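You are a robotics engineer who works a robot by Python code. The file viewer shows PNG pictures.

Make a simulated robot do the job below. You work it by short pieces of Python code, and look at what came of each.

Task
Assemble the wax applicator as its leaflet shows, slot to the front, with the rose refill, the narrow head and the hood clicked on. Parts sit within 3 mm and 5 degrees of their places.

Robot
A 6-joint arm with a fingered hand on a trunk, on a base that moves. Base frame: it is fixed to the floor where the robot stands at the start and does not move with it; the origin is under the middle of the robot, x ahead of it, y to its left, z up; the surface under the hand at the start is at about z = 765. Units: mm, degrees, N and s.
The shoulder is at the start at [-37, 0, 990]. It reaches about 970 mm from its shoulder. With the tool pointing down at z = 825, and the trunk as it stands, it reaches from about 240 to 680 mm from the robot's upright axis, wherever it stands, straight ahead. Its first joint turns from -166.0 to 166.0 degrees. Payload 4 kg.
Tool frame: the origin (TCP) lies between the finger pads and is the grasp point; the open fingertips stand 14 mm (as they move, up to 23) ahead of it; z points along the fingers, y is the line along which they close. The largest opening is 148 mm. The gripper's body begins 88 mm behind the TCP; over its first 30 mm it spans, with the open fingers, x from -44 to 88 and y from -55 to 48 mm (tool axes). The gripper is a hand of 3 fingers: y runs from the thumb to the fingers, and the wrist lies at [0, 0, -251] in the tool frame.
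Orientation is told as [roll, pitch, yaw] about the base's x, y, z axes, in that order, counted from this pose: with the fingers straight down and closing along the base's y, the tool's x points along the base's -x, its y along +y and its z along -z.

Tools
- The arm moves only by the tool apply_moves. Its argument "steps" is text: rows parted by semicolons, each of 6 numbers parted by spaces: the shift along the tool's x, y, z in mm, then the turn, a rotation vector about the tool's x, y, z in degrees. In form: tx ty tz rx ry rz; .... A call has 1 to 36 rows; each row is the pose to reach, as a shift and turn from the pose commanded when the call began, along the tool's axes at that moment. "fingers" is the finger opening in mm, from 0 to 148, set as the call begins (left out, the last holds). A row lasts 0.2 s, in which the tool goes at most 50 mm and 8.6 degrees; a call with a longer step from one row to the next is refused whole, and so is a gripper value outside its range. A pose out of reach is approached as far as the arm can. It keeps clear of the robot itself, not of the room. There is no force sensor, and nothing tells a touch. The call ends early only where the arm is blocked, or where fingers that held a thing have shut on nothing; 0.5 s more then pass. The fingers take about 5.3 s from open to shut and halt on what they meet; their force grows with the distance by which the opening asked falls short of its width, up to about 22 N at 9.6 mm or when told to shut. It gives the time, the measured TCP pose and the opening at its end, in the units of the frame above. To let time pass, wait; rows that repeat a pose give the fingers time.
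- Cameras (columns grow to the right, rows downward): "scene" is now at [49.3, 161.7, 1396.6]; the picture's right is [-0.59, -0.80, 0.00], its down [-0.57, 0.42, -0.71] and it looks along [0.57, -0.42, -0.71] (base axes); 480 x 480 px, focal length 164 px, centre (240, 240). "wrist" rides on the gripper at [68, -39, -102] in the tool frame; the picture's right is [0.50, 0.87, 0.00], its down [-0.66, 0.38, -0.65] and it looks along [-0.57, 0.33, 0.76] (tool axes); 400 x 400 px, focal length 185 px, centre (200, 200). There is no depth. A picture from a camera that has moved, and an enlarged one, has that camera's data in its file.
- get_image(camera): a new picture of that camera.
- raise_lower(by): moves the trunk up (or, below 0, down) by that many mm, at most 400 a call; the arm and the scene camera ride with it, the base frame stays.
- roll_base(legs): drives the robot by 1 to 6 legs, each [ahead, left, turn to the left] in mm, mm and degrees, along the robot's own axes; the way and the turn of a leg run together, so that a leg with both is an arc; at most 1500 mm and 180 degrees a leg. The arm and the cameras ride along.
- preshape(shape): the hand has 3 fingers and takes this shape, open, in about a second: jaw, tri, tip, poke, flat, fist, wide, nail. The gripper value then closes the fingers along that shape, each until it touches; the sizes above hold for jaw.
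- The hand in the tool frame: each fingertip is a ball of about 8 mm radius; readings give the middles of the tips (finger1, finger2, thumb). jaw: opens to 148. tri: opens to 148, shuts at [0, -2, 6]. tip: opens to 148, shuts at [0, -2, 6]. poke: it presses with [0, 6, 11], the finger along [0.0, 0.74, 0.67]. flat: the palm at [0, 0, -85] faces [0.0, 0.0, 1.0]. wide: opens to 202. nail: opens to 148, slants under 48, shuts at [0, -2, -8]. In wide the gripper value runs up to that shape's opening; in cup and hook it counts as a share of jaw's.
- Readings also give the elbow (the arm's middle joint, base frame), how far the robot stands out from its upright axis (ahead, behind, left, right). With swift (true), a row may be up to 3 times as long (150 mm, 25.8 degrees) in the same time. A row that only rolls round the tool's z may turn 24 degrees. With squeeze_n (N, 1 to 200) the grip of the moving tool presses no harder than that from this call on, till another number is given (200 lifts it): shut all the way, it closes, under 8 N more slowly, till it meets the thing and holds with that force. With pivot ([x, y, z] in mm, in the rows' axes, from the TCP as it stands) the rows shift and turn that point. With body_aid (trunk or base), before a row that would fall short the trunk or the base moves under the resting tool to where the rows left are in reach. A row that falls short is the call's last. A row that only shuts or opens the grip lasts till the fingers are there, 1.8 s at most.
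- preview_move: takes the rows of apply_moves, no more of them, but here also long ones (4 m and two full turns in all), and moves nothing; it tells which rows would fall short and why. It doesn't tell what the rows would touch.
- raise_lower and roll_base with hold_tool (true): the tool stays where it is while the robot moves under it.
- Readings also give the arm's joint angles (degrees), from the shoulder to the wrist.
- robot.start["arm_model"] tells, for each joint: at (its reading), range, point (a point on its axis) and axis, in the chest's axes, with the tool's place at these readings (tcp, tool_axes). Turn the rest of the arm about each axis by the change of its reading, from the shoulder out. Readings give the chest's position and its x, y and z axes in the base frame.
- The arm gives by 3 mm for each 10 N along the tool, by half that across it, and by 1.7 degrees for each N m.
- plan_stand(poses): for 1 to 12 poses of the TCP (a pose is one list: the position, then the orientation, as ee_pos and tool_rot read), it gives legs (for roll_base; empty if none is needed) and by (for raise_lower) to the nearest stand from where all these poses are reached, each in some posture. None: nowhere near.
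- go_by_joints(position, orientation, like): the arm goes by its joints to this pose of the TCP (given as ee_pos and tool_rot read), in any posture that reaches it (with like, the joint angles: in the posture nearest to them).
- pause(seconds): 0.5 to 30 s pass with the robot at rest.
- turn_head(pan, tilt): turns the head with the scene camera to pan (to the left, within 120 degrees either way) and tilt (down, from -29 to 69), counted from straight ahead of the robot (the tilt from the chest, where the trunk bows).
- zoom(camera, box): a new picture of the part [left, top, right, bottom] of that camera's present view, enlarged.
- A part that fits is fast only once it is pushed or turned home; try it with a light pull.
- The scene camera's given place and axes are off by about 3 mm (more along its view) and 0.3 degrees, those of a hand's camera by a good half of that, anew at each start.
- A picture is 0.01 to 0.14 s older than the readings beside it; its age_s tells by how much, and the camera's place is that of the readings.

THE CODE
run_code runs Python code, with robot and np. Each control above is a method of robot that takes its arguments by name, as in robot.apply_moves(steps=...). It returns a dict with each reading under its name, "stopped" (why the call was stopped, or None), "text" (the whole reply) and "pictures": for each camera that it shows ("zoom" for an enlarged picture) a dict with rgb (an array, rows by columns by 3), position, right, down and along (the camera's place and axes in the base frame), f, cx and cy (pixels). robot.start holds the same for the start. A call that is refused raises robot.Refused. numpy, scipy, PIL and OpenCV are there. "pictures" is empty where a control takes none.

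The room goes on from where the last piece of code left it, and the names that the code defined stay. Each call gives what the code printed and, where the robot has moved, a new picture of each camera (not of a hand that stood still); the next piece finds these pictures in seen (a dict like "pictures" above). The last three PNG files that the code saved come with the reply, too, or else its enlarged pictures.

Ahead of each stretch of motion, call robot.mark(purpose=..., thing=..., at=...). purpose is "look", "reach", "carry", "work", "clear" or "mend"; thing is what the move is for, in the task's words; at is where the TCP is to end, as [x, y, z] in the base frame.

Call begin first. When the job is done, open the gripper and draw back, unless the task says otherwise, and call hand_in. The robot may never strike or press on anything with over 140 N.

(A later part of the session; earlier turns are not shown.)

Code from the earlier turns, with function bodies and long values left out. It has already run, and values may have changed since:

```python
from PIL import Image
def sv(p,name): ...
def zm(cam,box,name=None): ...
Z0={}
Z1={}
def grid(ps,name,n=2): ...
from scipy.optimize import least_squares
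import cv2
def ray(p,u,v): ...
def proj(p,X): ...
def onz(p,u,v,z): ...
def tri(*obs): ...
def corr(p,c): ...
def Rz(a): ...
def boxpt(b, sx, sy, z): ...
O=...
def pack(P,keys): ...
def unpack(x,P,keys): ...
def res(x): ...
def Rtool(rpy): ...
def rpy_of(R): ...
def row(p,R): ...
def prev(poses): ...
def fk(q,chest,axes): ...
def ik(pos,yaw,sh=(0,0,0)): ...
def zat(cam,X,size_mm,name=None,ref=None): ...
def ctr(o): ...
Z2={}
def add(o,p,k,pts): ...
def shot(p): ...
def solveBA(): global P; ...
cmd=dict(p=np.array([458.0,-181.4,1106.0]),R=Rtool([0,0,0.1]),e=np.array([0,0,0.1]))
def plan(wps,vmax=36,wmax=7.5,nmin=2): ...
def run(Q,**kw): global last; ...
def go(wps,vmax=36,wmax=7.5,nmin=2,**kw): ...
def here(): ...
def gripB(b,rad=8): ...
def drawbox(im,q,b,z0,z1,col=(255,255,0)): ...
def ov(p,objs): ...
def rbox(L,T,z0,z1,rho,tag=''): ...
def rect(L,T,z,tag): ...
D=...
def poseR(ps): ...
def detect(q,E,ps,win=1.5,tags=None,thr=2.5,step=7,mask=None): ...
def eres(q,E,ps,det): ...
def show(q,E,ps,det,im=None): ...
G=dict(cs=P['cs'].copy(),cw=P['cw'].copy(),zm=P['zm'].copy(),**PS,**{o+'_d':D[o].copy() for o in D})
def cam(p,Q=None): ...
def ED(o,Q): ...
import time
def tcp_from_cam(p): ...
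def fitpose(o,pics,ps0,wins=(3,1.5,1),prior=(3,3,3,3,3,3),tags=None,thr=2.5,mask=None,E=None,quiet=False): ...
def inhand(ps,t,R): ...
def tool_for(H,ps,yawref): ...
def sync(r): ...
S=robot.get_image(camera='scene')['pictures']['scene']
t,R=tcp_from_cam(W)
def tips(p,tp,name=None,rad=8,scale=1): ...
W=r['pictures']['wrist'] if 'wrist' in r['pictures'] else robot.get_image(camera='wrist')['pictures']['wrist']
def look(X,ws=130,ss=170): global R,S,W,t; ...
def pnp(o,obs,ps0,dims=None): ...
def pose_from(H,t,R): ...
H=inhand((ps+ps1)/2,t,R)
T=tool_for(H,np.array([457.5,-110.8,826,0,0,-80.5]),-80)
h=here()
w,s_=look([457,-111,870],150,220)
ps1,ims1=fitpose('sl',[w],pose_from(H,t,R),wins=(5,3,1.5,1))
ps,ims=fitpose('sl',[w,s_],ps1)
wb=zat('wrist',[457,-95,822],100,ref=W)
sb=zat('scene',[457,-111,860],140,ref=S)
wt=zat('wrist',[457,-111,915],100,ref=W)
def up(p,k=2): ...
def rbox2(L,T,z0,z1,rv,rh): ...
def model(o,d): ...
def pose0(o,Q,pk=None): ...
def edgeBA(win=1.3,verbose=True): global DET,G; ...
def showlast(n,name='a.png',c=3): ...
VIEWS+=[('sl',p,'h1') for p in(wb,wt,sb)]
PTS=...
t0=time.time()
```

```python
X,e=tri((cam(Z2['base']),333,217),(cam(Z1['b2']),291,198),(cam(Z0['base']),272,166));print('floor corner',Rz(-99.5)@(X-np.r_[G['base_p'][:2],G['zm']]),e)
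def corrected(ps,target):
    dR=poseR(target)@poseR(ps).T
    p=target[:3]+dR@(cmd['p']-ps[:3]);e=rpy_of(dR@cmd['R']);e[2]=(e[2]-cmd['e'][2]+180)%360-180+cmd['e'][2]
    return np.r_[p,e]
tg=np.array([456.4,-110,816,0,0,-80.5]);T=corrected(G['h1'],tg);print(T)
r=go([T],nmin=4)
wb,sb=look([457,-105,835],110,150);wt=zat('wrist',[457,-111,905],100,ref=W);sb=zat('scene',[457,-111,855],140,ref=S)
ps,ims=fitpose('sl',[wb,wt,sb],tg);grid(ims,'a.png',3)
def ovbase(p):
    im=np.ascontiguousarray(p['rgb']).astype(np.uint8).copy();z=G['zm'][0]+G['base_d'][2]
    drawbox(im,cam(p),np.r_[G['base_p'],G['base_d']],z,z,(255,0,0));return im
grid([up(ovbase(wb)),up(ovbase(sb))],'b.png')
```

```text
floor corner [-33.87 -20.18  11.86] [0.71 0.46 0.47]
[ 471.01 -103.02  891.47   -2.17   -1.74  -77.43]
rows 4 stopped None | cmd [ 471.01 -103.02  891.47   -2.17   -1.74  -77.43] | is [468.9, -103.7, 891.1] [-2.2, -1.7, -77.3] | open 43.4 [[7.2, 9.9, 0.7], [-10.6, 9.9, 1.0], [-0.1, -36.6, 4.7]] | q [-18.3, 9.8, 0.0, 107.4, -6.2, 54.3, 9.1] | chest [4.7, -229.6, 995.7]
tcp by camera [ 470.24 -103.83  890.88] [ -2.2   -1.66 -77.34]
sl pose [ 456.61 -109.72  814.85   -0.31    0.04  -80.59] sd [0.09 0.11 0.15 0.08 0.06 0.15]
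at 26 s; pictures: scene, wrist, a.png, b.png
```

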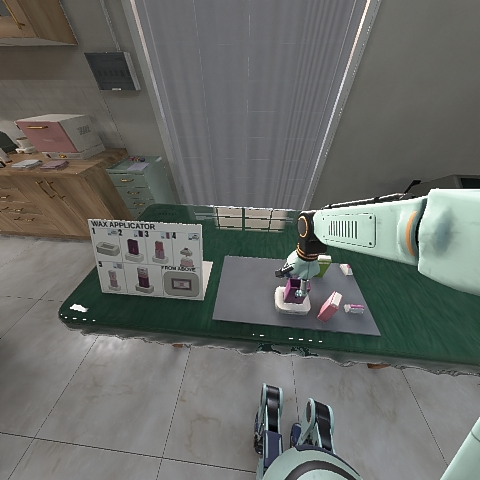

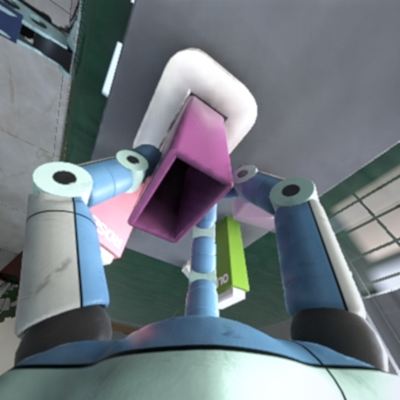

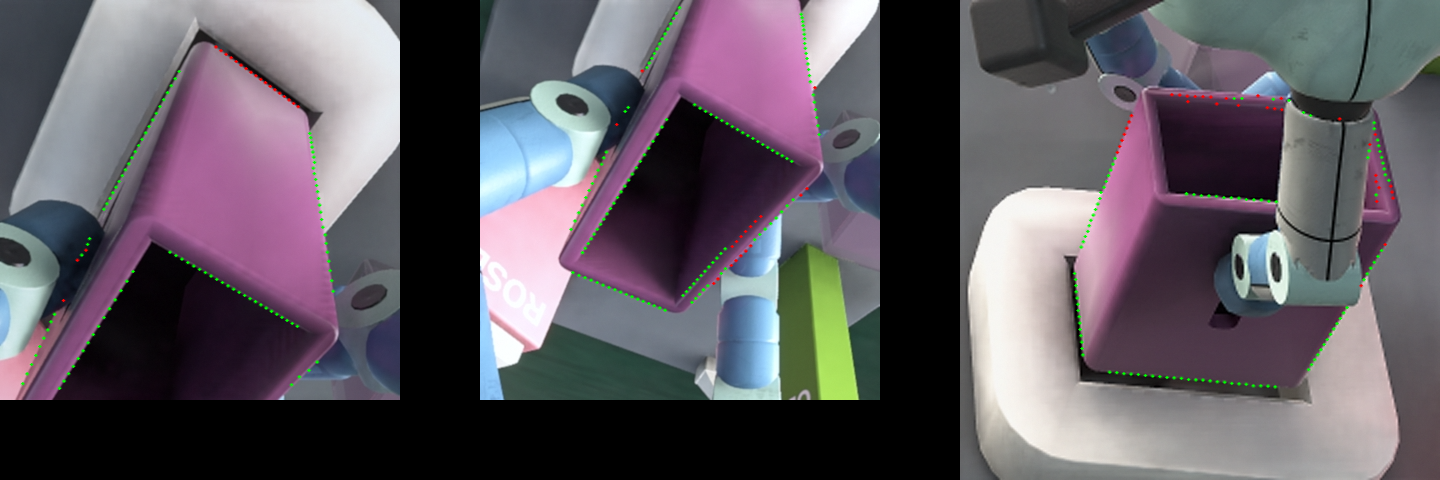

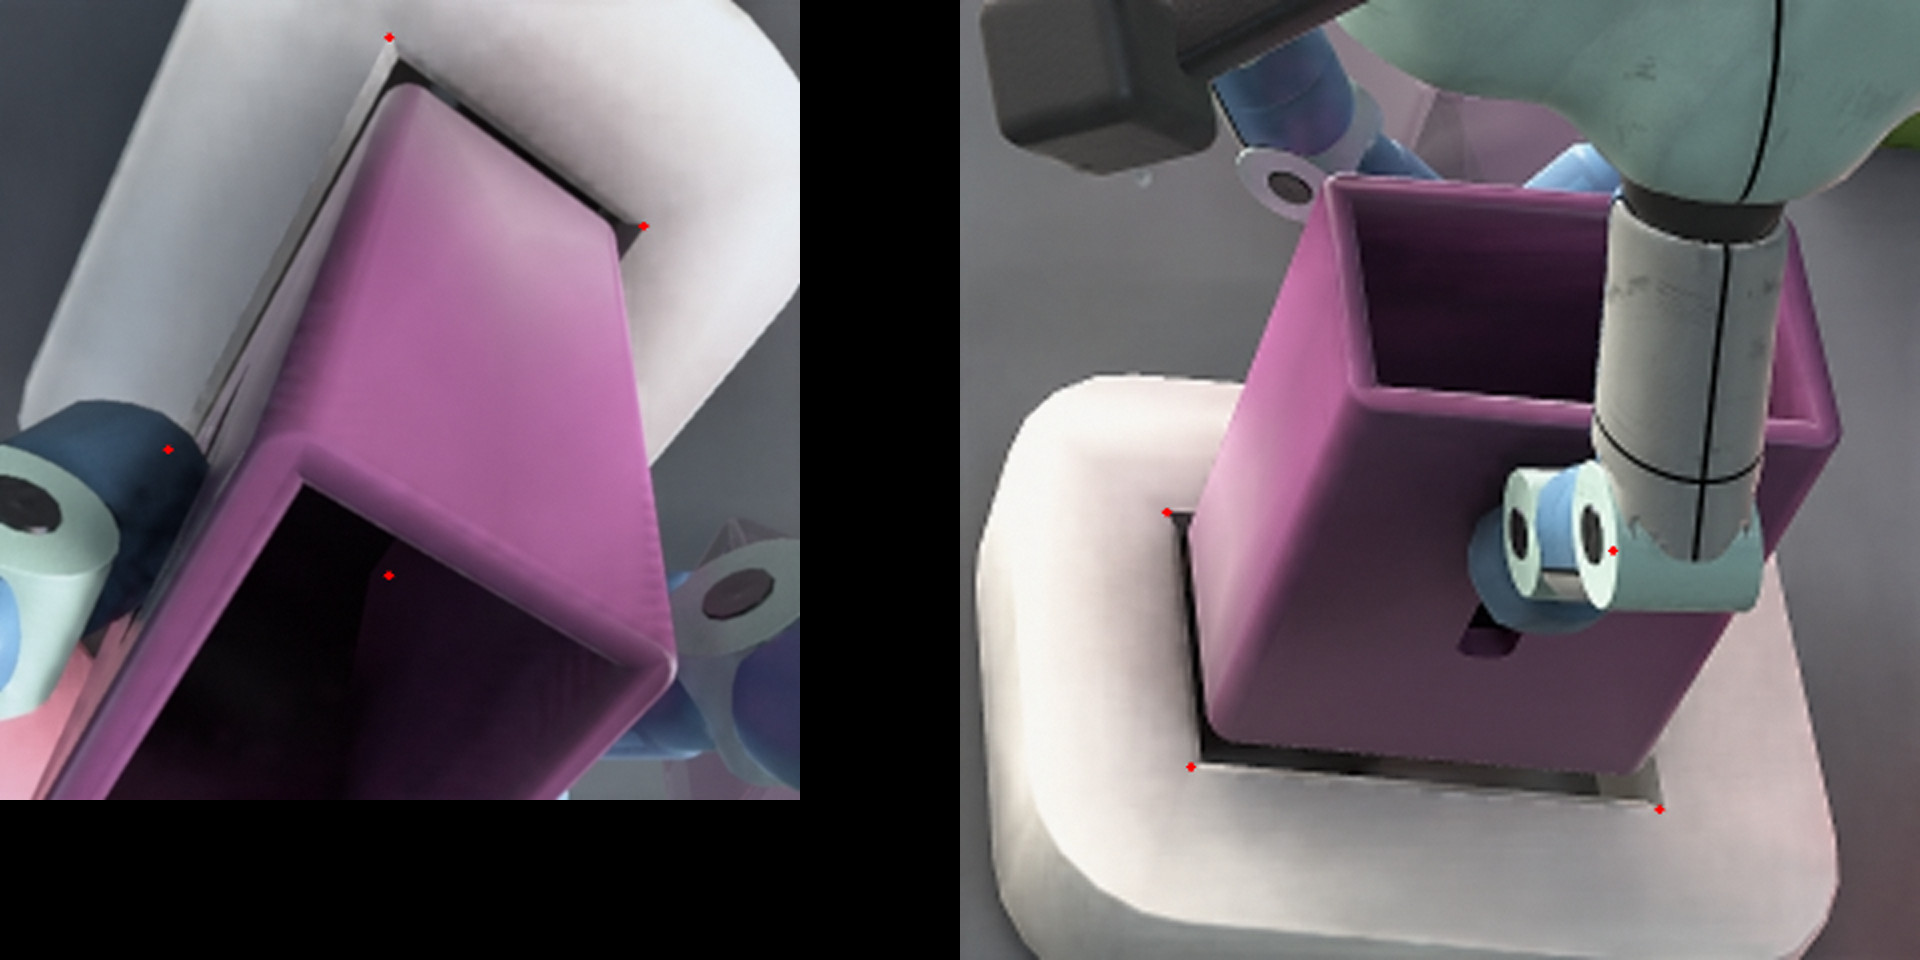

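```python
r=go([here()+[0,0,-28,0,0,0]],vmax=6)
wb,sb=look([457,-105,815],110,150);wt=zat('wrist',[457,-111,880],100,ref=W);sb=zat('scene',[457,-111,840],150,ref=S)
tg=np.array([456.4,-110,788,0,0,-80.5])
ps,ims=fitpose('sl',[wb,wt,sb],tg,tags='vtr',mask=lambda X,c,tag:X[2]>815);grid(ims,'a.png',3)
grid([ovbase(wb),ovbase(sb)],'b.png');print(inhand(ps,t,R)[0])
```

```text
rows 7 stopped None | cmd [ 471.01 -103.02  863.47   -2.17   -1.74  -77.43] | is [471.8, -104.5, 865.5] [-2.2, -1.7, -77.3] | open 43.9 [[7.2, 9.9, 0.7], [-10.6, 9.9, 1.0], [-0.1, -36.6, 4.7]] | q [-18.1, 12.2, 0.0, 108.9, -6.5, 50.5, 9.4] | chest [4.4, -229.7, 995.8]
tcp by camera [ 470.36 -104.32  865.44] [ -2.14  -1.67 -77.33]
sl pose [ 456.49 -110.2   789.6    -0.29    0.14  -80.57] sd [0.39 0.22 0.16 0.12 0.22 0.2 ]
[ -0.49 -11.98  76.38]
at 28 s; pictures: scene, wrist, a.png, b.png
```

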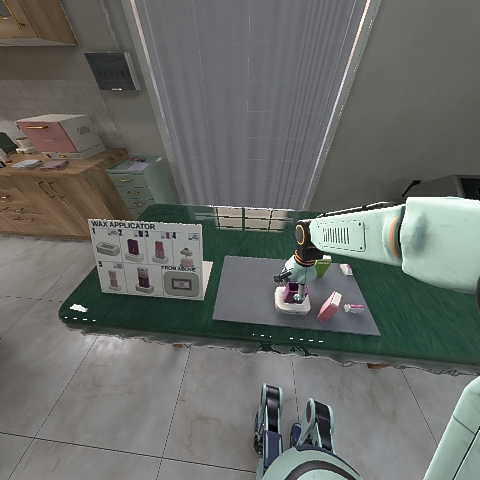

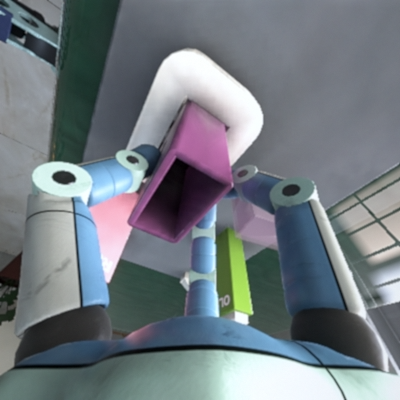

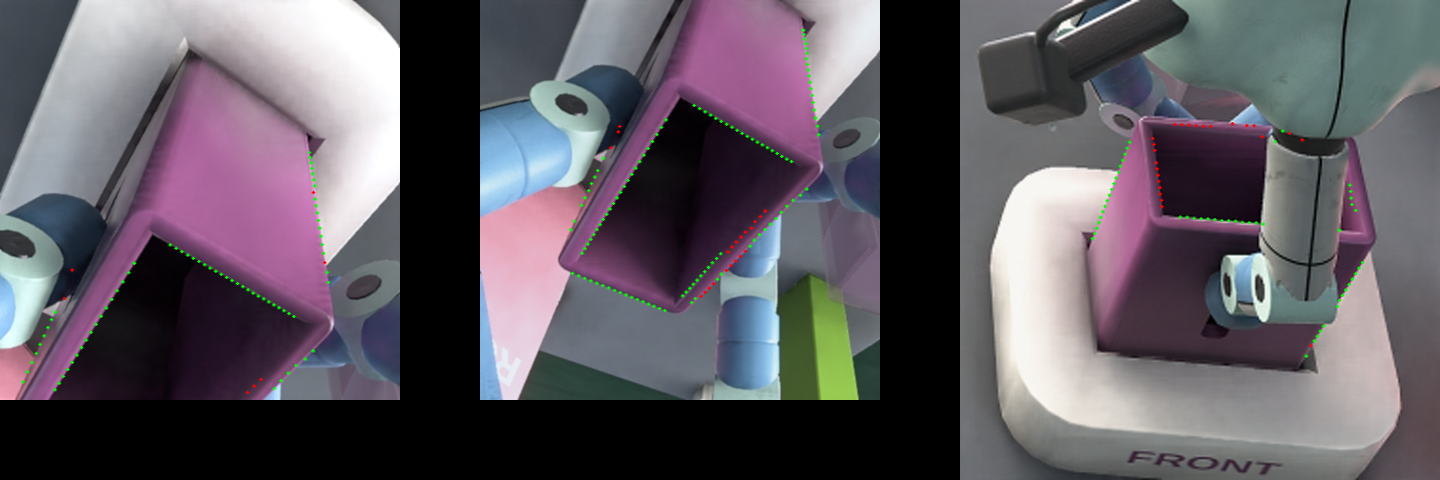

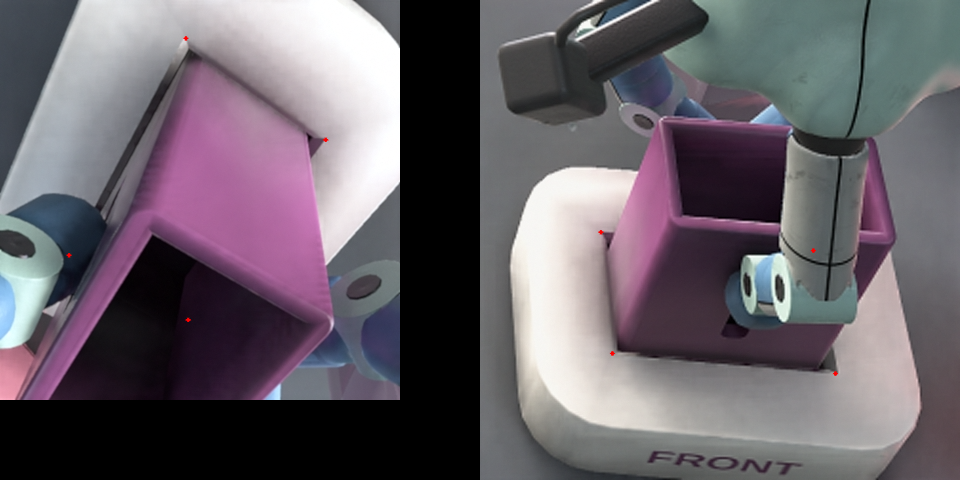

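```python
psl=ps.copy()
robot.mark(purpose='clear',thing='applicator sleeve with the slot',at=[470,-104,925])
r=run([here()],fingers=74)
RP=G['rose_p'];yw=RP[2]-180
g=np.r_[RP[:2],0]+Rz(yw)@[0,9.5,0]
robot.mark(purpose='reach',thing='rose refill',at=[float(g[0]),float(g[1]),887])
h=here()
if r['opening']>65:
    r=go([h+[0,0,48,0,0,0],np.r_[(h[:2]+g[:2])/2,945,0,0,(h[5]+yw)/2],[g[0]+.5,g[1]+.8,925,0,0,yw]],wmax=8.3)
    w,s_=look([RP[0],RP[1],860],150,170)
    ps,ims=fitpose('rose',[w],pose0('rose',G),prior=(3,3,.5,.2,.2,3));print(inhand(ps,t,R)[0])
    sb=zat('scene',[457,-111,840],150,ref=S);wb=zat('wrist',[457,-111,850],160,ref=W)
    ps2,ims2=fitpose('sl',[wb,sb],psl,tags='vtr',mask=lambda X,c,tag:X[2]>815);grid(ims+ims2,'a.png',3)
```

```text
rows 1 stopped None | cmd [ 471.01 -103.02  863.47   -2.17   -1.74  -77.43] | is [470.0, -104.1, 864.1] [-2.2, -1.7, -77.3] | open 74.5 [[38.7, 23.3, 6.0], [-38.0, 21.8, 6.0], [-0.1, -45.5, 6.0]] | q [-18.1, 12.2, 0.0, 109.0, -6.5, 50.3, 9.4] | chest [4.6, -229.6, 995.7]
rows 19 stopped None | cmd [ 438.48 -236.19  925.      0.      0.   -203.07] | is [437.2, -237.9, 925.6] [-0.3, 0.1, 156.9] | open 74.6 [[39.0, 22.4, 6.3], [-39.0, 21.6, 5.7], [-0.1, -45.5, 5.7]] | q [1.5, -1.5, 0.0, 116.5, 0.7, 53.3, 111.3] | chest [4.6, -229.7, 995.7]
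tcp by camera [ 437.41 -237.82  925.8 ] [ -0.3    0.08 156.88]
rose pose [ 442.84 -229.34  778.43   -0.1    -0.07  -23.18] sd [0.18 0.11 0.36 0.07 0.11 0.24]
[  1.45  -9.16 147.42]
sl pose [ 458.32 -110.3   787.81    0.18   -0.02  -80.57] sd [0.35 0.27 0.15 0.16 0.22 0.23]
at 33 s; pictures: scene, wrist, a.png
```

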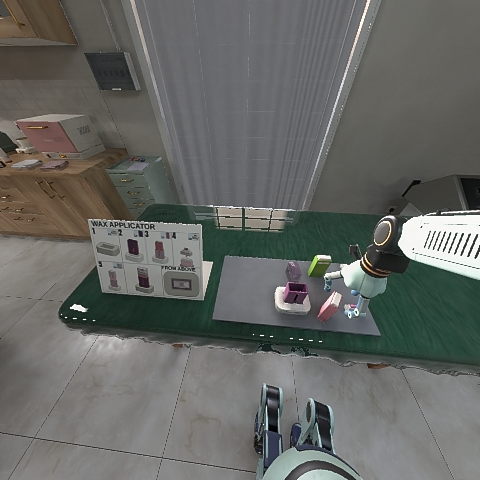

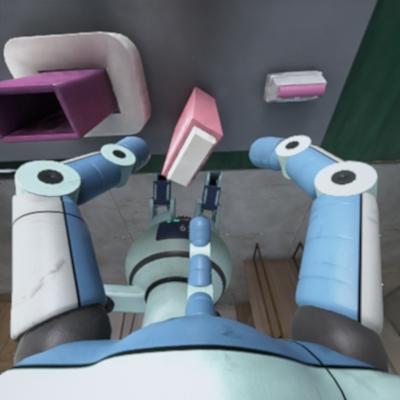

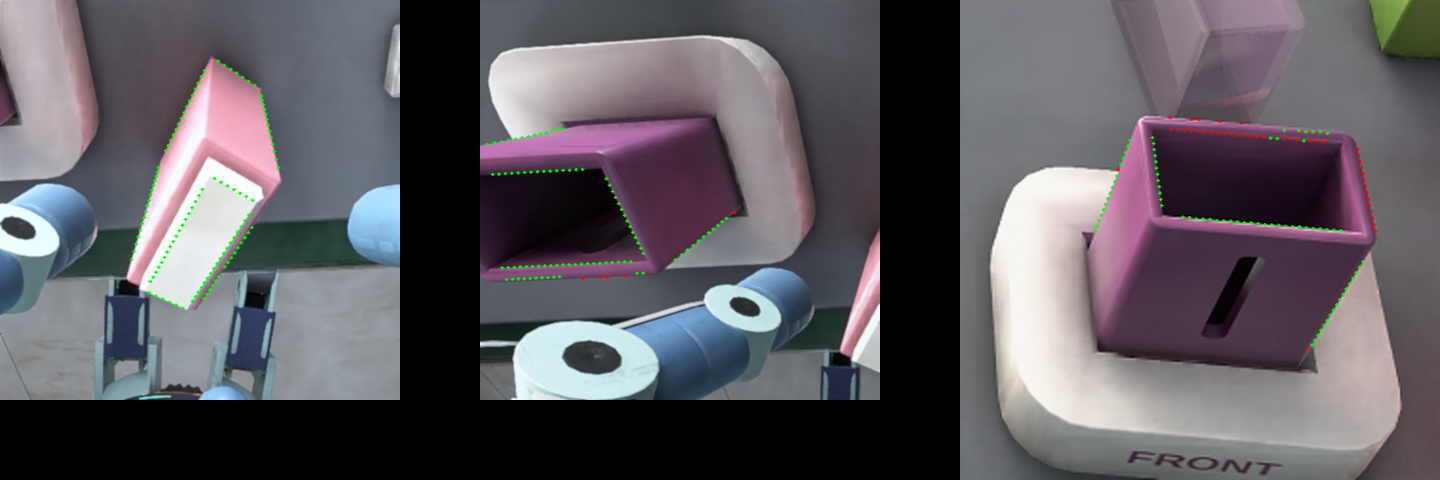

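```python
G['s2']=ps2.copy()
_detect=detect
def detect(q,E,ps,win=1.5,tags=None,thr=2.5,step=7,mask=None):
    if mask is None and q.get('zmin') is not None: mask=lambda X,c,tag:X[2]>q['zmin']
    return _detect(q,E,ps,win,tags,thr,step,mask)
wb['zmin']=815;sb['zmin']=815
VIEWS+=[('rose',w,None),('rose',s_,None),('sl',wb,'s2'),('sl',sb,'s2')]
PTS+=[('base',1,-1,1,sb,120,232,None),('base',1,1,1,sb,132,353,None),('base',-1,1,1,sb,356,373,None),('base',-1,1,1,wb,268,216,None),('base',1,-1,1,wb,82,122,None)]
edgeBA(2,False);edgeBA(1.2);print(G[shot(W)],G[shot(S)])
def tcp_true(W):
    return tcp_from_cam(corr(W,G.get(shot(W),np.zeros(6))))
t,R=tcp_true(W);print(t,inhand(pose0('rose',G),t,R)[0])
grid([up(ovbase(wb)),up(ovbase(sb))],'b.png')
# inner floor of the sleeve
p=[v[1] for v in VIEWS if v[2]=='h1'][1];o_,d_=ray(cam(p),217.5,131);Rm=poseR(G['h1']);o_=Rm.T@(o_-G['h1'][:3]);d_=Rm.T@d_
print(o_+d_*(28.3-o_[0])/d_[0],o_+d_*(14-o_[1])/d_[1])
zm('scene',[130,262,160,296],'c.png')
```

```text
cs [-1.52 -3.66  3.72  0.06 -0.15  0.13] [0.73 1.41 1.5  0.05 0.07 0.07]
cw [-0.41  0.77  1.89 -0.09  0.02 -0.  ] [0.35 1.21 1.44 0.05 0.07 0.07]
zm [778.68] [1.95]
base_p [ 456.91 -110.45   99.54] [0.3  0.28 0.14]
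h1 [ 453.33 -109.72  826.24    1.43    2.    -80.68] [0.35 0.32 1.93 0.11 0.11 0.25]
ol_p [ 611.18 -206.29   99.7 ] [0.44 0.41 0.23]
rose_p [ 442.04 -228.67  -23.04] [0.33 0.32 0.14]
s2 [ 457.83 -110.34  789.37    0.19   -0.02  -80.51] [0.56 0.47 1.96 0.23 0.3  0.3 ]
sl_p [537.18  -1.34  13.44] [0.37 0.35 0.15]
base_d [69.62 41.61 33.84] [0.18 0.15 0.25]
sl_d [ 64.53  36.25 101.25   2.    57.24  28.18] [0.16 0.11 0.25 1.5  0.21 0.13]
rose_d [ 54.66  27.09 114.28   1.    43.23  15.14 123.57] [0.14 0.1  0.31 1.5  0.18 0.09 0.24]
[-0.31  0.35 -0.16 -0.03 -0.02 -0.05] [ 0.06  0.03  0.12 -0.01 -0.01 -0.01]
[ 437.16 -237.49  926.19] [  0.93  -9.19 147.57]
[28.3  14.25  8.69] [27.66 14.    9.77]
at 33 s; pictures: b.png, c.png
```

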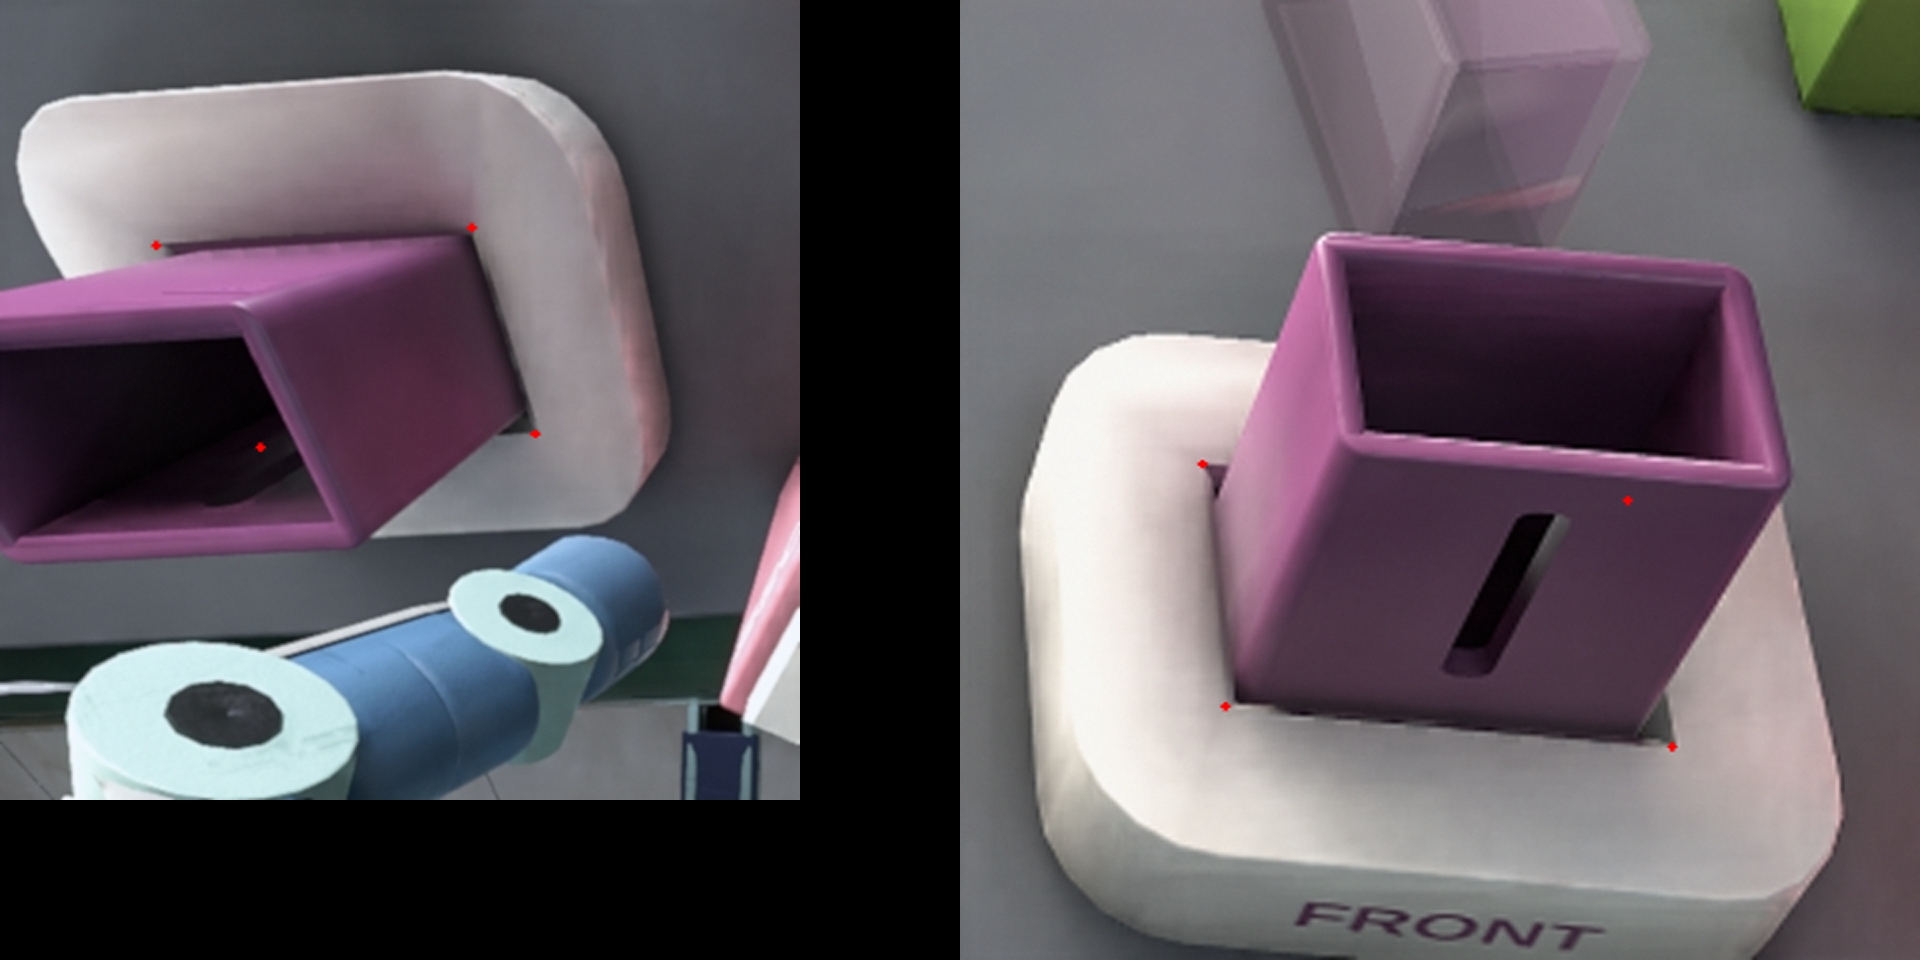

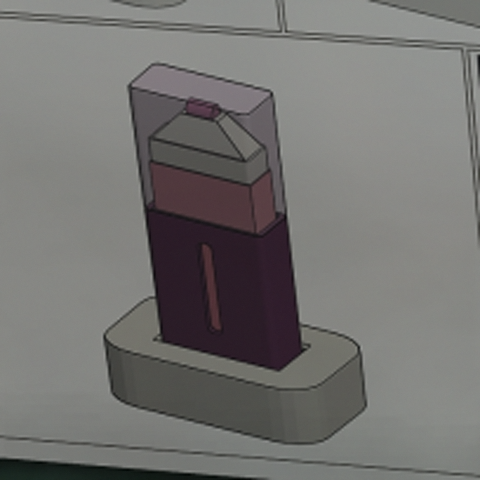

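```python
r=go([here()+[0.8,-0.4,-40.5,.2,0,0]],vmax=22)
r=run([here()]*3,fingers=0)
w,s_=look([RP[0],RP[1],865],120,170);s_=zat('scene',ctr('rose'),170,ref=S)
ps,ims=fitpose('rose',[w,s_],pose0('rose',G),wins=(5,3,1.5,1));print(inhand(ps,t,R)[0]);grid(ims,'a.png')
```

```text
rows 4 stopped None | cmd [ 439.28 -236.59  884.5     0.2     0.   -203.07] | is [438.9, -237.2, 882.9] [-0.3, 0.2, 157.0] | open 74.6 [[39.0, 22.4, 6.3], [-39.0, 21.6, 5.7], [-0.1, -45.5, 5.7]] | q [1.4, 2.3, 0.0, 119.6, 0.7, 46.4, 111.2] | chest [4.8, -229.6, 995.7]
rows 3 stopped None | cmd [ 439.28 -236.59  884.5     0.2     0.   -203.07] | is [436.9, -238.0, 883.2] [0.3, 0.1, 157.0] | open 25.2 [[9.2, 7.9, 1.8], [-1.7, 8.5, 3.6], [0.2, -29.3, 6.1]] | q [1.2, 2.3, 0.0, 119.6, 0.0, 46.6, 111.9] | chest [4.7, -229.6, 995.7]
tcp by camera [ 436.82 -237.13  884.11] [  0.24   0.05 157.07]
rose pose [ 441.75 -232.62  780.23   -3.14    1.64  -20.46] sd [0.21 0.18 0.18 0.11 0.13 0.33]
[  2.7   -6.5  103.85]
at 39 s; pictures: scene, wrist, a.png
```

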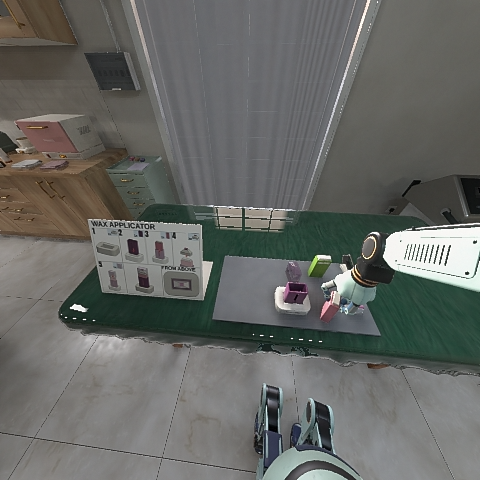

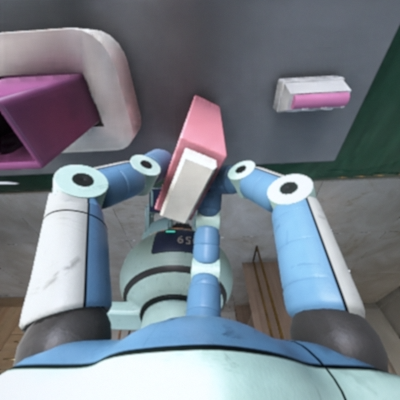

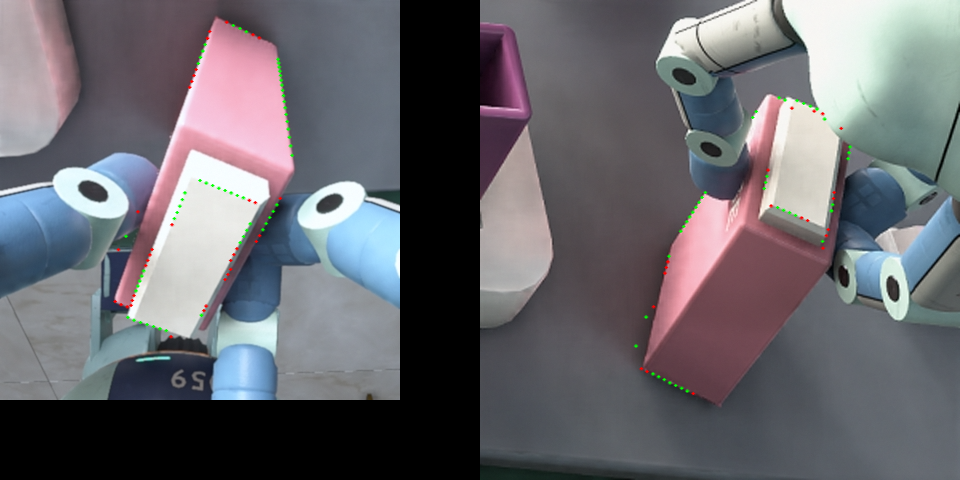

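```python
ps=pnp('rose',[(w,1,1,0,216,16),(w,1,-1,0,276,43),(w,1,-1,1,296,167),(w,1,1,1,180,127),(w,-1,1,1,112,303),(w,-1,-1,1,207,332),(s_,-1,1,0,163,368),(s_,-1,-1,0,240,407),(s_,-1,1,1,261,222),(s_,1,1,1,288,94),(s_,1,1,0,192,243)],pose0('rose',G))
ps,ims=fitpose('rose',[w,s_],ps,wins=(1.5,1));H=inhand(ps,t,R);print(H[0]);grid(ims,'a.png')
S2P=G['s2'];top=S2P[:3]+poseR(S2P)@[0,0,G['sl_d'][2]];print(top)
T=tool_for(H,np.array([top[0],top[1],top[2]+14,0,0,99.5]),-80);print(T)
```

```text
pnp [ 442.01 -234.34  780.59   -3.21    1.52  -15.4 ] [ 0.2 -0.1  1.   0.9  0.5  0.9 -0.2 -1.2  0.8  0.1  0.2  0.4 -0.5  0.1 -0.  -0.5 -0.3  0.8 -0.6 -1.1 -0.8  0.1]
rose pose [ 441.33 -234.45  780.55   -3.42    1.74  -15.23] sd [0.16 0.12 0.15 0.07 0.09 0.18]
[  3.03  -4.65 103.54]
[ 457.8  -110.67  890.62]
[ 469.03 -113.93 1007.64   -3.59    0.31  -88.27]
at 39 s; pictures: a.png
```

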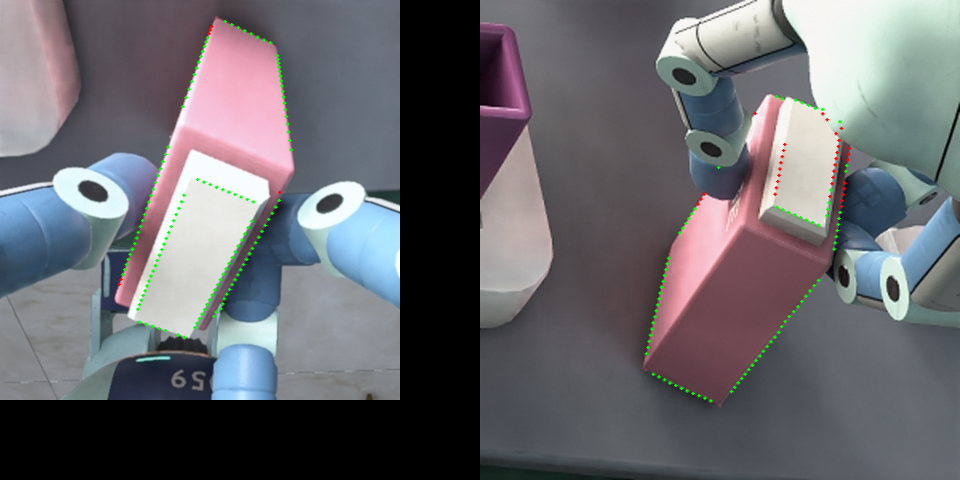

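```python
robot.mark(purpose='carry',thing='rose refill',at=[469,-114,905])
r=go([here()+[0,0,12,0,0,0]],nmin=3)
w,s_=look([RP[0],RP[1],877],120,170);s_=zat('scene',ctr('rose')+[0,0,12],170,ref=S)
ps,ims=fitpose('rose',[w,s_],pose_from(H,t,R),wins=(5,3,1.5,1));H2=inhand(ps,t,R);print(H2[0]);grid(ims,'a.png')
if abs(H2[0][2]-H[0][2])<3 and np.linalg.norm(H2[0]-H[0])<7:
    H=H2;T=tool_for(H,np.array([top[0],top[1],top[2]+14,0,0,99.5]),-80);T[:2]+=[1,1];print(T)
    h=here();de=T[3:]-h[3:]
    r=go([np.r_[h[:2],985,h[3:]+.3*de],np.r_[(h[:2]+T[:2])/2,1022,h[3:]+.65*de],T+[0,0,5,0,0,0],T],vmax=28)
    wb,sb=look([457,-105,905],110,150);wt=zat('wrist',[457,-111,1000],100,ref=W);sb=zat('scene',[457,-111,940],170,ref=S)
    ps,ims=fitpose('rose',[wb,wt,sb],pose_from(H,t,R),wins=(5,3,1.5,1));grid(ims,'b.png',3);print(inhand(ps,t,R)[0])
```

```text
rows 3 stopped None | cmd [ 439.28 -236.59  896.5     0.2     0.   -203.07] | is [437.2, -237.7, 896.1] [0.3, 0.1, 157.0] | open 25.2 [[9.2, 7.9, 1.8], [-2.3, 7.7, 4.5], [0.2, -29.3, 6.1]] | q [1.0, 1.1, 0.0, 118.8, -0.1, 48.5, 112.1] | chest [4.7, -229.7, 995.7]
tcp by camera [ 436.27 -236.29  895.4 ] [  0.21  -0.05 157.05]
rose pose [ 441.31 -233.43  792.73   -3.49    1.73  -15.74] sd [0.14 0.12 0.16 0.07 0.09 0.18]
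[  3.61  -4.96 102.65]
[ 470.48 -113.15 1006.72   -3.68    0.18  -87.76]
rows 18 stopped None | cmd [ 470.48 -113.15 1006.72   -3.68    0.18  -87.76] | is [470.5, -113.8, 1005.8] [-3.6, 0.3, -88.1] | open 24.6 [[5.7, 7.2, 1.2], [-4.7, 6.7, 6.8], [0.7, -30.4, 5.9]] | q [-16.3, 3.2, 0.0, 96.4, -2.1, 72.8, 14.8] | chest [4.7, -229.7, 995.7]
tcp by camera [ 469.44 -114.44 1007.03] [ -3.56   0.28 -88.06]
rose pose [ 453.72 -109.2   905.88    1.61    1.74   92.85] sd [0.08 0.1  0.19 0.09 0.06 0.19]
[  5.28  -9.23 101.95]
at 44 s; pictures: scene, wrist, a.png, b.png
```

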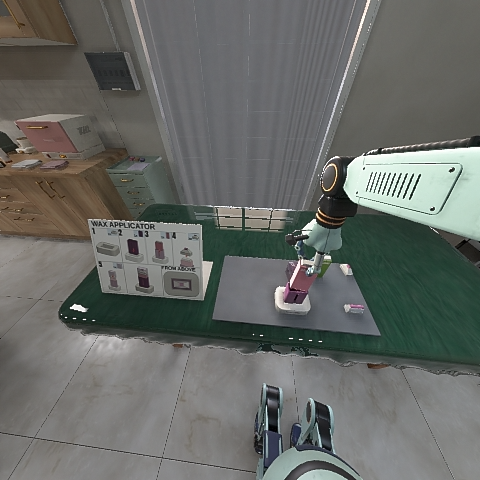

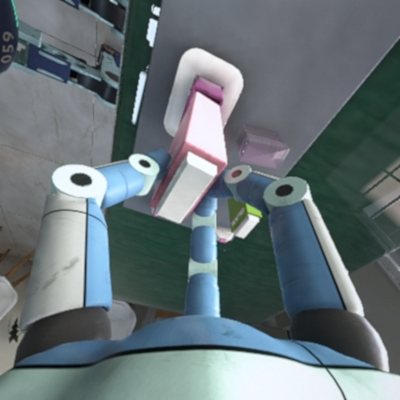

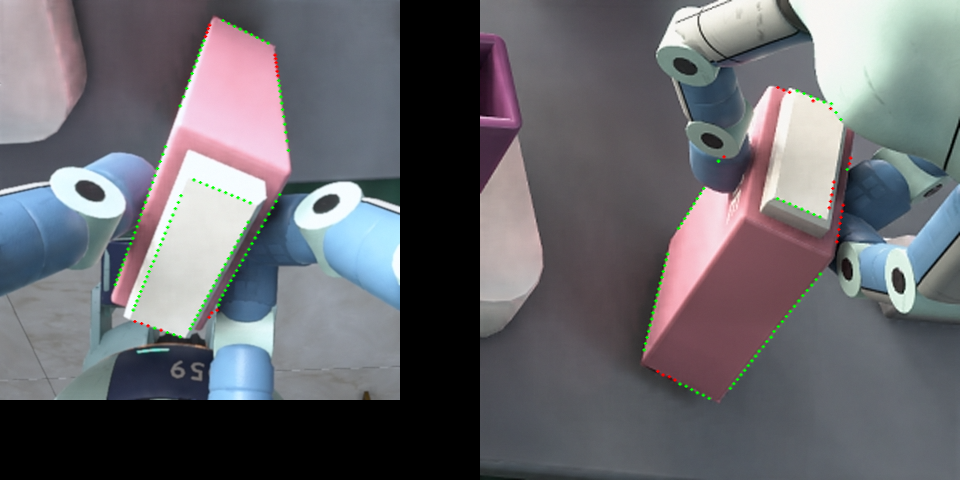

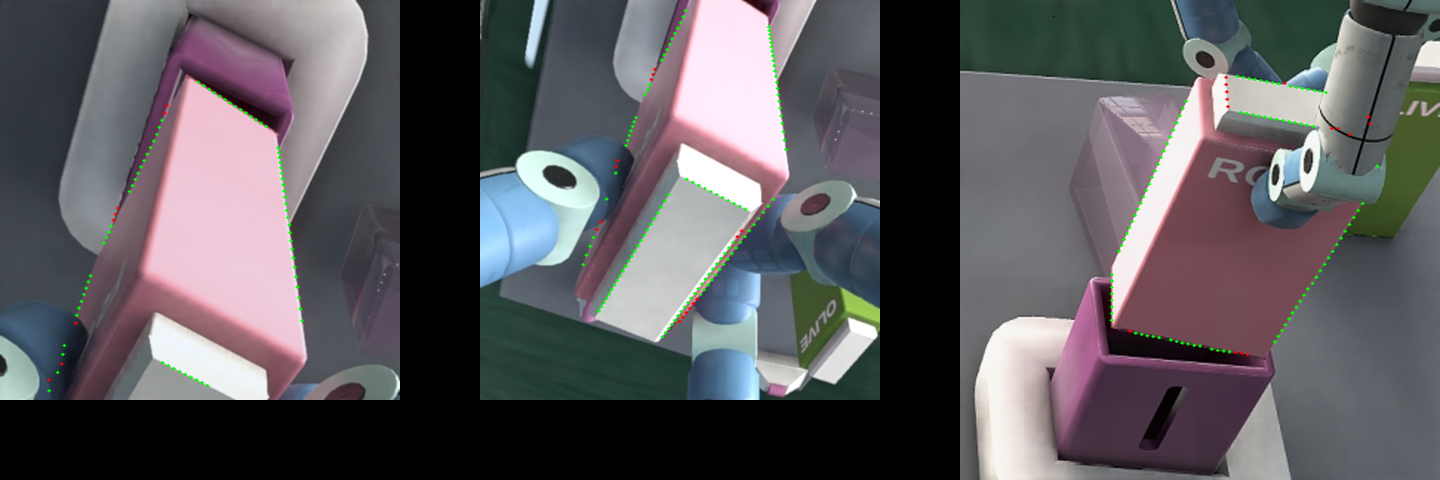

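```python
def relfit(items,wins=(2,1.2,1)):
    # items: (obj,[pics],pose,prior,zmin,thr); the present shots get their own small corrections
    items=[list(i) for i in items];P0=[np.array(i[2],float) for i in items];Ps=[p.copy() for p in P0]
    sh=sorted({shot(p) for i in items for p in i[1]});C={s:np.zeros(6) for s in sh}
    Es=[ED(i[0],G) for i in items]
    def cm(p,C): return corr(p,G['cs' if p['cam']=='scene' else 'cw']+C[shot(p)])
    for w_ in wins:
        det=[[_detect(cm(p,C),E,ps,w_,None,i[5],7,(i[4] if callable(i[4]) else (lambda X,c,tag,z=i[4]:X[2]>z))) for p in i[1]] for i,E,ps in zip(items,Es,Ps)]
        def res(x):
            x=x.reshape(-1,6);C_=dict(zip(sh,x[len(items):]))
            r=np.concatenate([eres(cm(p,C_),E,ps,d) for i,E,ps,dd in zip(items,Es,x,det) for p,d in zip(i[1],dd)])/max(.25,w_/5)
            return np.concatenate([np.sign(r)*np.sqrt(np.log1p(r*r))*.45]+[(a-b)/i[3] for a,b,i in zip(x,P0,items)]+[c/[.5,.5,.5,.06,.06,.06] for c in C_.values()])
        s=least_squares(res,np.concatenate(Ps+[C[k] for k in sh]));x=s.x.reshape(-1,6);Ps=list(x[:len(items)]);C=dict(zip(sh,x[len(items):]))
    sd=np.sqrt(np.diag(np.linalg.inv(s.jac.T@s.jac))).reshape(-1,6)
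    for i,ps,e in zip(items,Ps,sd): print(i[0],ps,'sd',e)
    for k in sh: G[k]=C[k]
    ims={}
    for i,E,ps,dd in zip(items,Es,Ps,det):
        for p,d in zip(i[1],dd): ims[id(p)]=show(cm(p,C),E,ps,d,ims.get(id(p)))
    return Ps,list(ims.values())
FREE=np.array([3,3,3,3,3,3.]);FIX=np.array([.3,.3,.3,.2,.2,.3])
def topof(ps,h): return ps[:3]+poseR(ps)@[0,0,h]
(ps,p2),ims=relfit([('rose',[wb,wt,sb],ps,FREE,0,2.5),('sl',[wb,sb],G['s2'],FIX,815,2.5)]);top=topof(p2,101.25);print(top)
tg=np.array([top[0],top[1],top[2]+4,0,0,99.5]);T=corrected(ps,tg);print(T)
r=go([T],nmin=4)
wb,sb=look([457,-105,898],100,150);wt=zat('wrist',[457,-111,990],100,ref=W);sb=zat('scene',[457,-111,925],190,ref=S);sc=zat('scene',[457,-111,895],100,ref=S)
ps,ims=fitpose('rose',[wb,wt,sb],tg,wins=(5,3,1.5))
(ps,p2),ims=relfit([('rose',[wb,wt,sb,sc],ps,FREE,0,2.5),('sl',[wb,sb,sc],G['s2'],FIX,815,2.5)]);top=topof(p2,101.25);print(top);grid(ims,'a.png',2)
```

```text
rose [ 454.61 -109.35  904.03    1.86    1.88   92.42] sd [0.32 0.3  0.36 0.09 0.08 0.21]
sl [ 457.59 -110.38  789.39    0.32   -0.31  -80.41] sd [0.27 0.26 0.27 0.14 0.15 0.23]
[ 457.04 -110.94  890.64]
[ 469.5  -109.84  997.86   -1.87   -1.75  -80.68]
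rows 4 stopped None | cmd [ 469.5  -109.84  997.86   -1.87   -1.75  -80.68] | is [469.1, -110.4, 997.9] [-1.6, -1.6, -80.8] | open 24.5 [[5.7, 7.2, 1.2], [-4.7, 6.7, 6.8], [0.7, -30.4, 5.9]] | q [-18.5, 2.6, 0.0, 98.7, -5.4, 69.7, 11.0] | chest [4.7, -229.5, 995.7]
tcp by camera [ 469.33 -109.99  999.04] [ -1.56  -1.71 -80.77]
rose pose [ 457.38 -109.72  895.79    0.06   -0.26   99.8 ] sd [0.1  0.12 0.25 0.11 0.08 0.23]
rose [ 457.74 -109.9   895.57    0.11   -0.29   99.86] sd [0.32 0.28 0.39 0.09 0.08 0.2 ]
sl [ 457.73 -110.29  789.29    0.34   -0.15  -80.41] sd [0.26 0.26 0.27 0.11 0.16 0.21]
[ 457.46 -110.89  890.54]
at 45 s; pictures: scene, wrist, a.png
```

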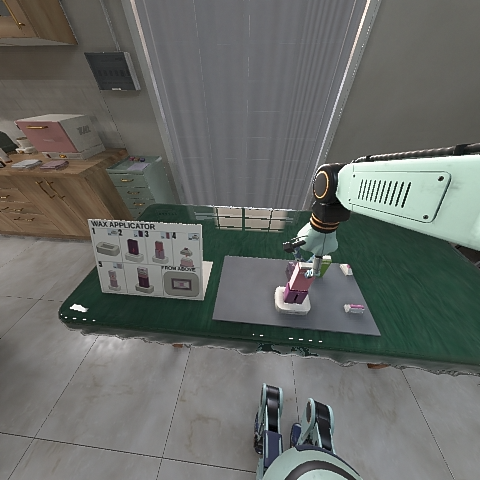

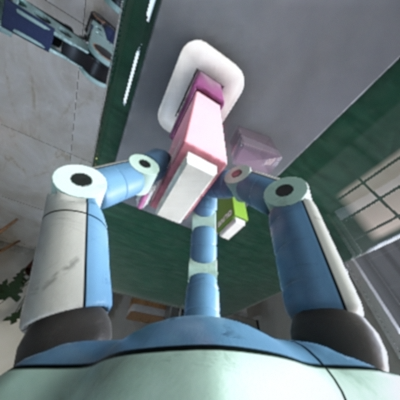

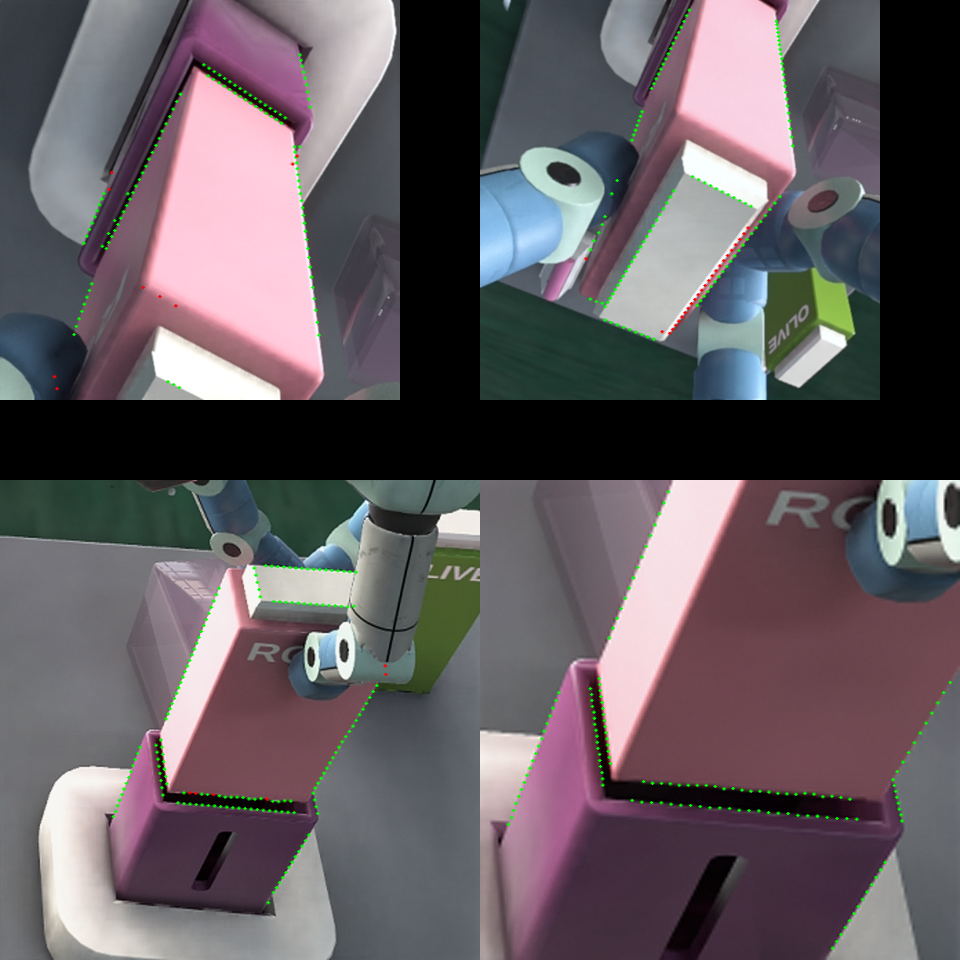

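```python
h=here()
r=go([h+[-.25,-.8,-3,0,0,-.25],h+[-.25,-.8,-18,0,0,-.25]],vmax=5)
def meas_rose(z):
    global wb,wt,sb
    wb,sb=look([457,-105,898],100,150);wt=zat('wrist',[457,-111,z+100],100,ref=W);sb=zat('scene',[457,-111,(z+123+840)/2],170,ref=S)
    (ps,p2),ims=relfit([('rose',[wb,wt,sb],[457.5,-110.6,z,0,0,99.5],FREE,893,2.5),('sl',[wb,sb],G['s2'],FIX*3,815,2.5)],wins=(4,2,1.2,1));grid(ims,'a.png',3);print(inhand(ps,t,R)[0])
    return ps,p2
ps,p2=meas_rose(877.5)
```

```text
rows 6 stopped None | cmd [ 469.25 -110.64  979.86   -1.87   -1.75  -80.93] | is [467.6, -112.2, 979.3] [-1.6, -1.6, -80.9] | open 24.5 [[5.7, 7.2, 1.2], [-4.7, 6.7, 6.8], [0.7, -30.4, 5.9]] | q [-18.2, 3.1, 0.0, 101.0, -5.4, 66.8, 11.0] | chest [4.6, -229.6, 995.7]
tcp by camera [ 467.76 -112.05  980.67] [ -1.52  -1.63 -80.78]
rose [ 456.47 -111.12  876.49    0.55   -0.38  100.  ] sd [0.53 0.48 0.48 0.15 0.17 0.31]
sl [ 457.37 -110.1   790.69    0.87   -0.35  -79.98] sd [0.58 0.5  0.58 0.21 0.29 0.31]
[  5.68  -8.23 104.31]
at 46 s; pictures: scene, wrist, a.png
```

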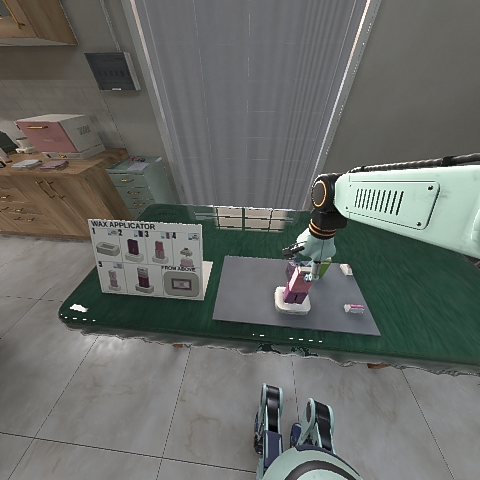

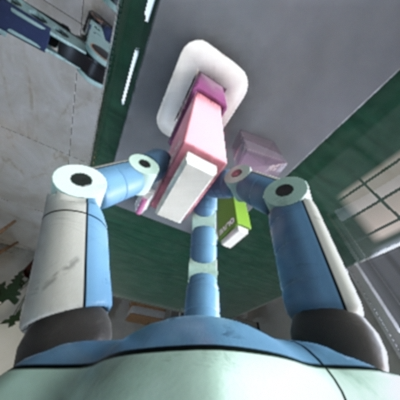

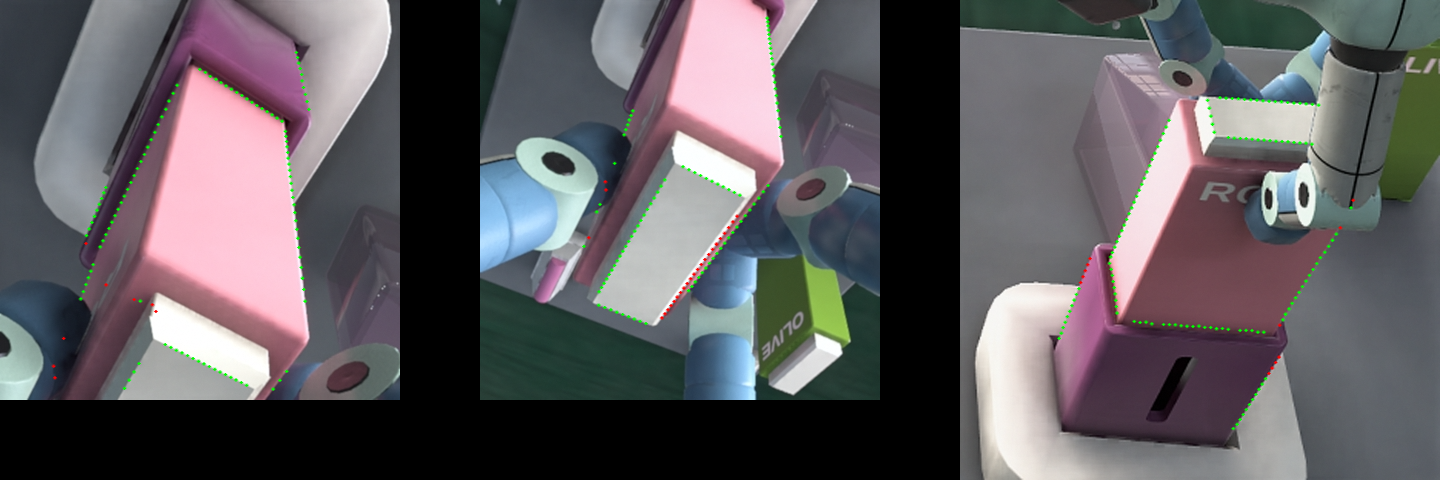

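```python
h=here()
r=go([h+[.8,1.0,-20,-.1,0,0],h+[.8,1.0,-75,-.1,0,0]],vmax=10)
ps,p2=meas_rose(802)
```

```text
rows 10 stopped None | cmd [ 470.05 -109.64  904.86   -1.97   -1.75  -80.93] | is [469.3, -110.1, 907.2] [-2.0, -1.7, -80.8] | open 24.8 [[6.0, 6.9, 1.5], [-4.7, 6.7, 6.8], [0.7, -30.4, 5.9]] | q [-17.7, 8.3, 0.0, 107.0, -5.9, 56.2, 11.8] | chest [4.6, -229.6, 995.8]
tcp by camera [ 468.76 -109.46  907.13] [ -2.05  -1.79 -80.87]
rose [ 457.74 -109.92  803.37   -0.06   -0.69  100.61] sd [1.05 0.9  0.51 0.34 0.43 0.3 ]
sl [ 457.74 -110.25  788.67    0.14   -0.45  -79.16] sd [0.57 0.49 0.53 0.19 0.29 0.33]
[  4.53  -7.23 104.  ]
at 49 s; pictures: scene, wrist, a.png
```

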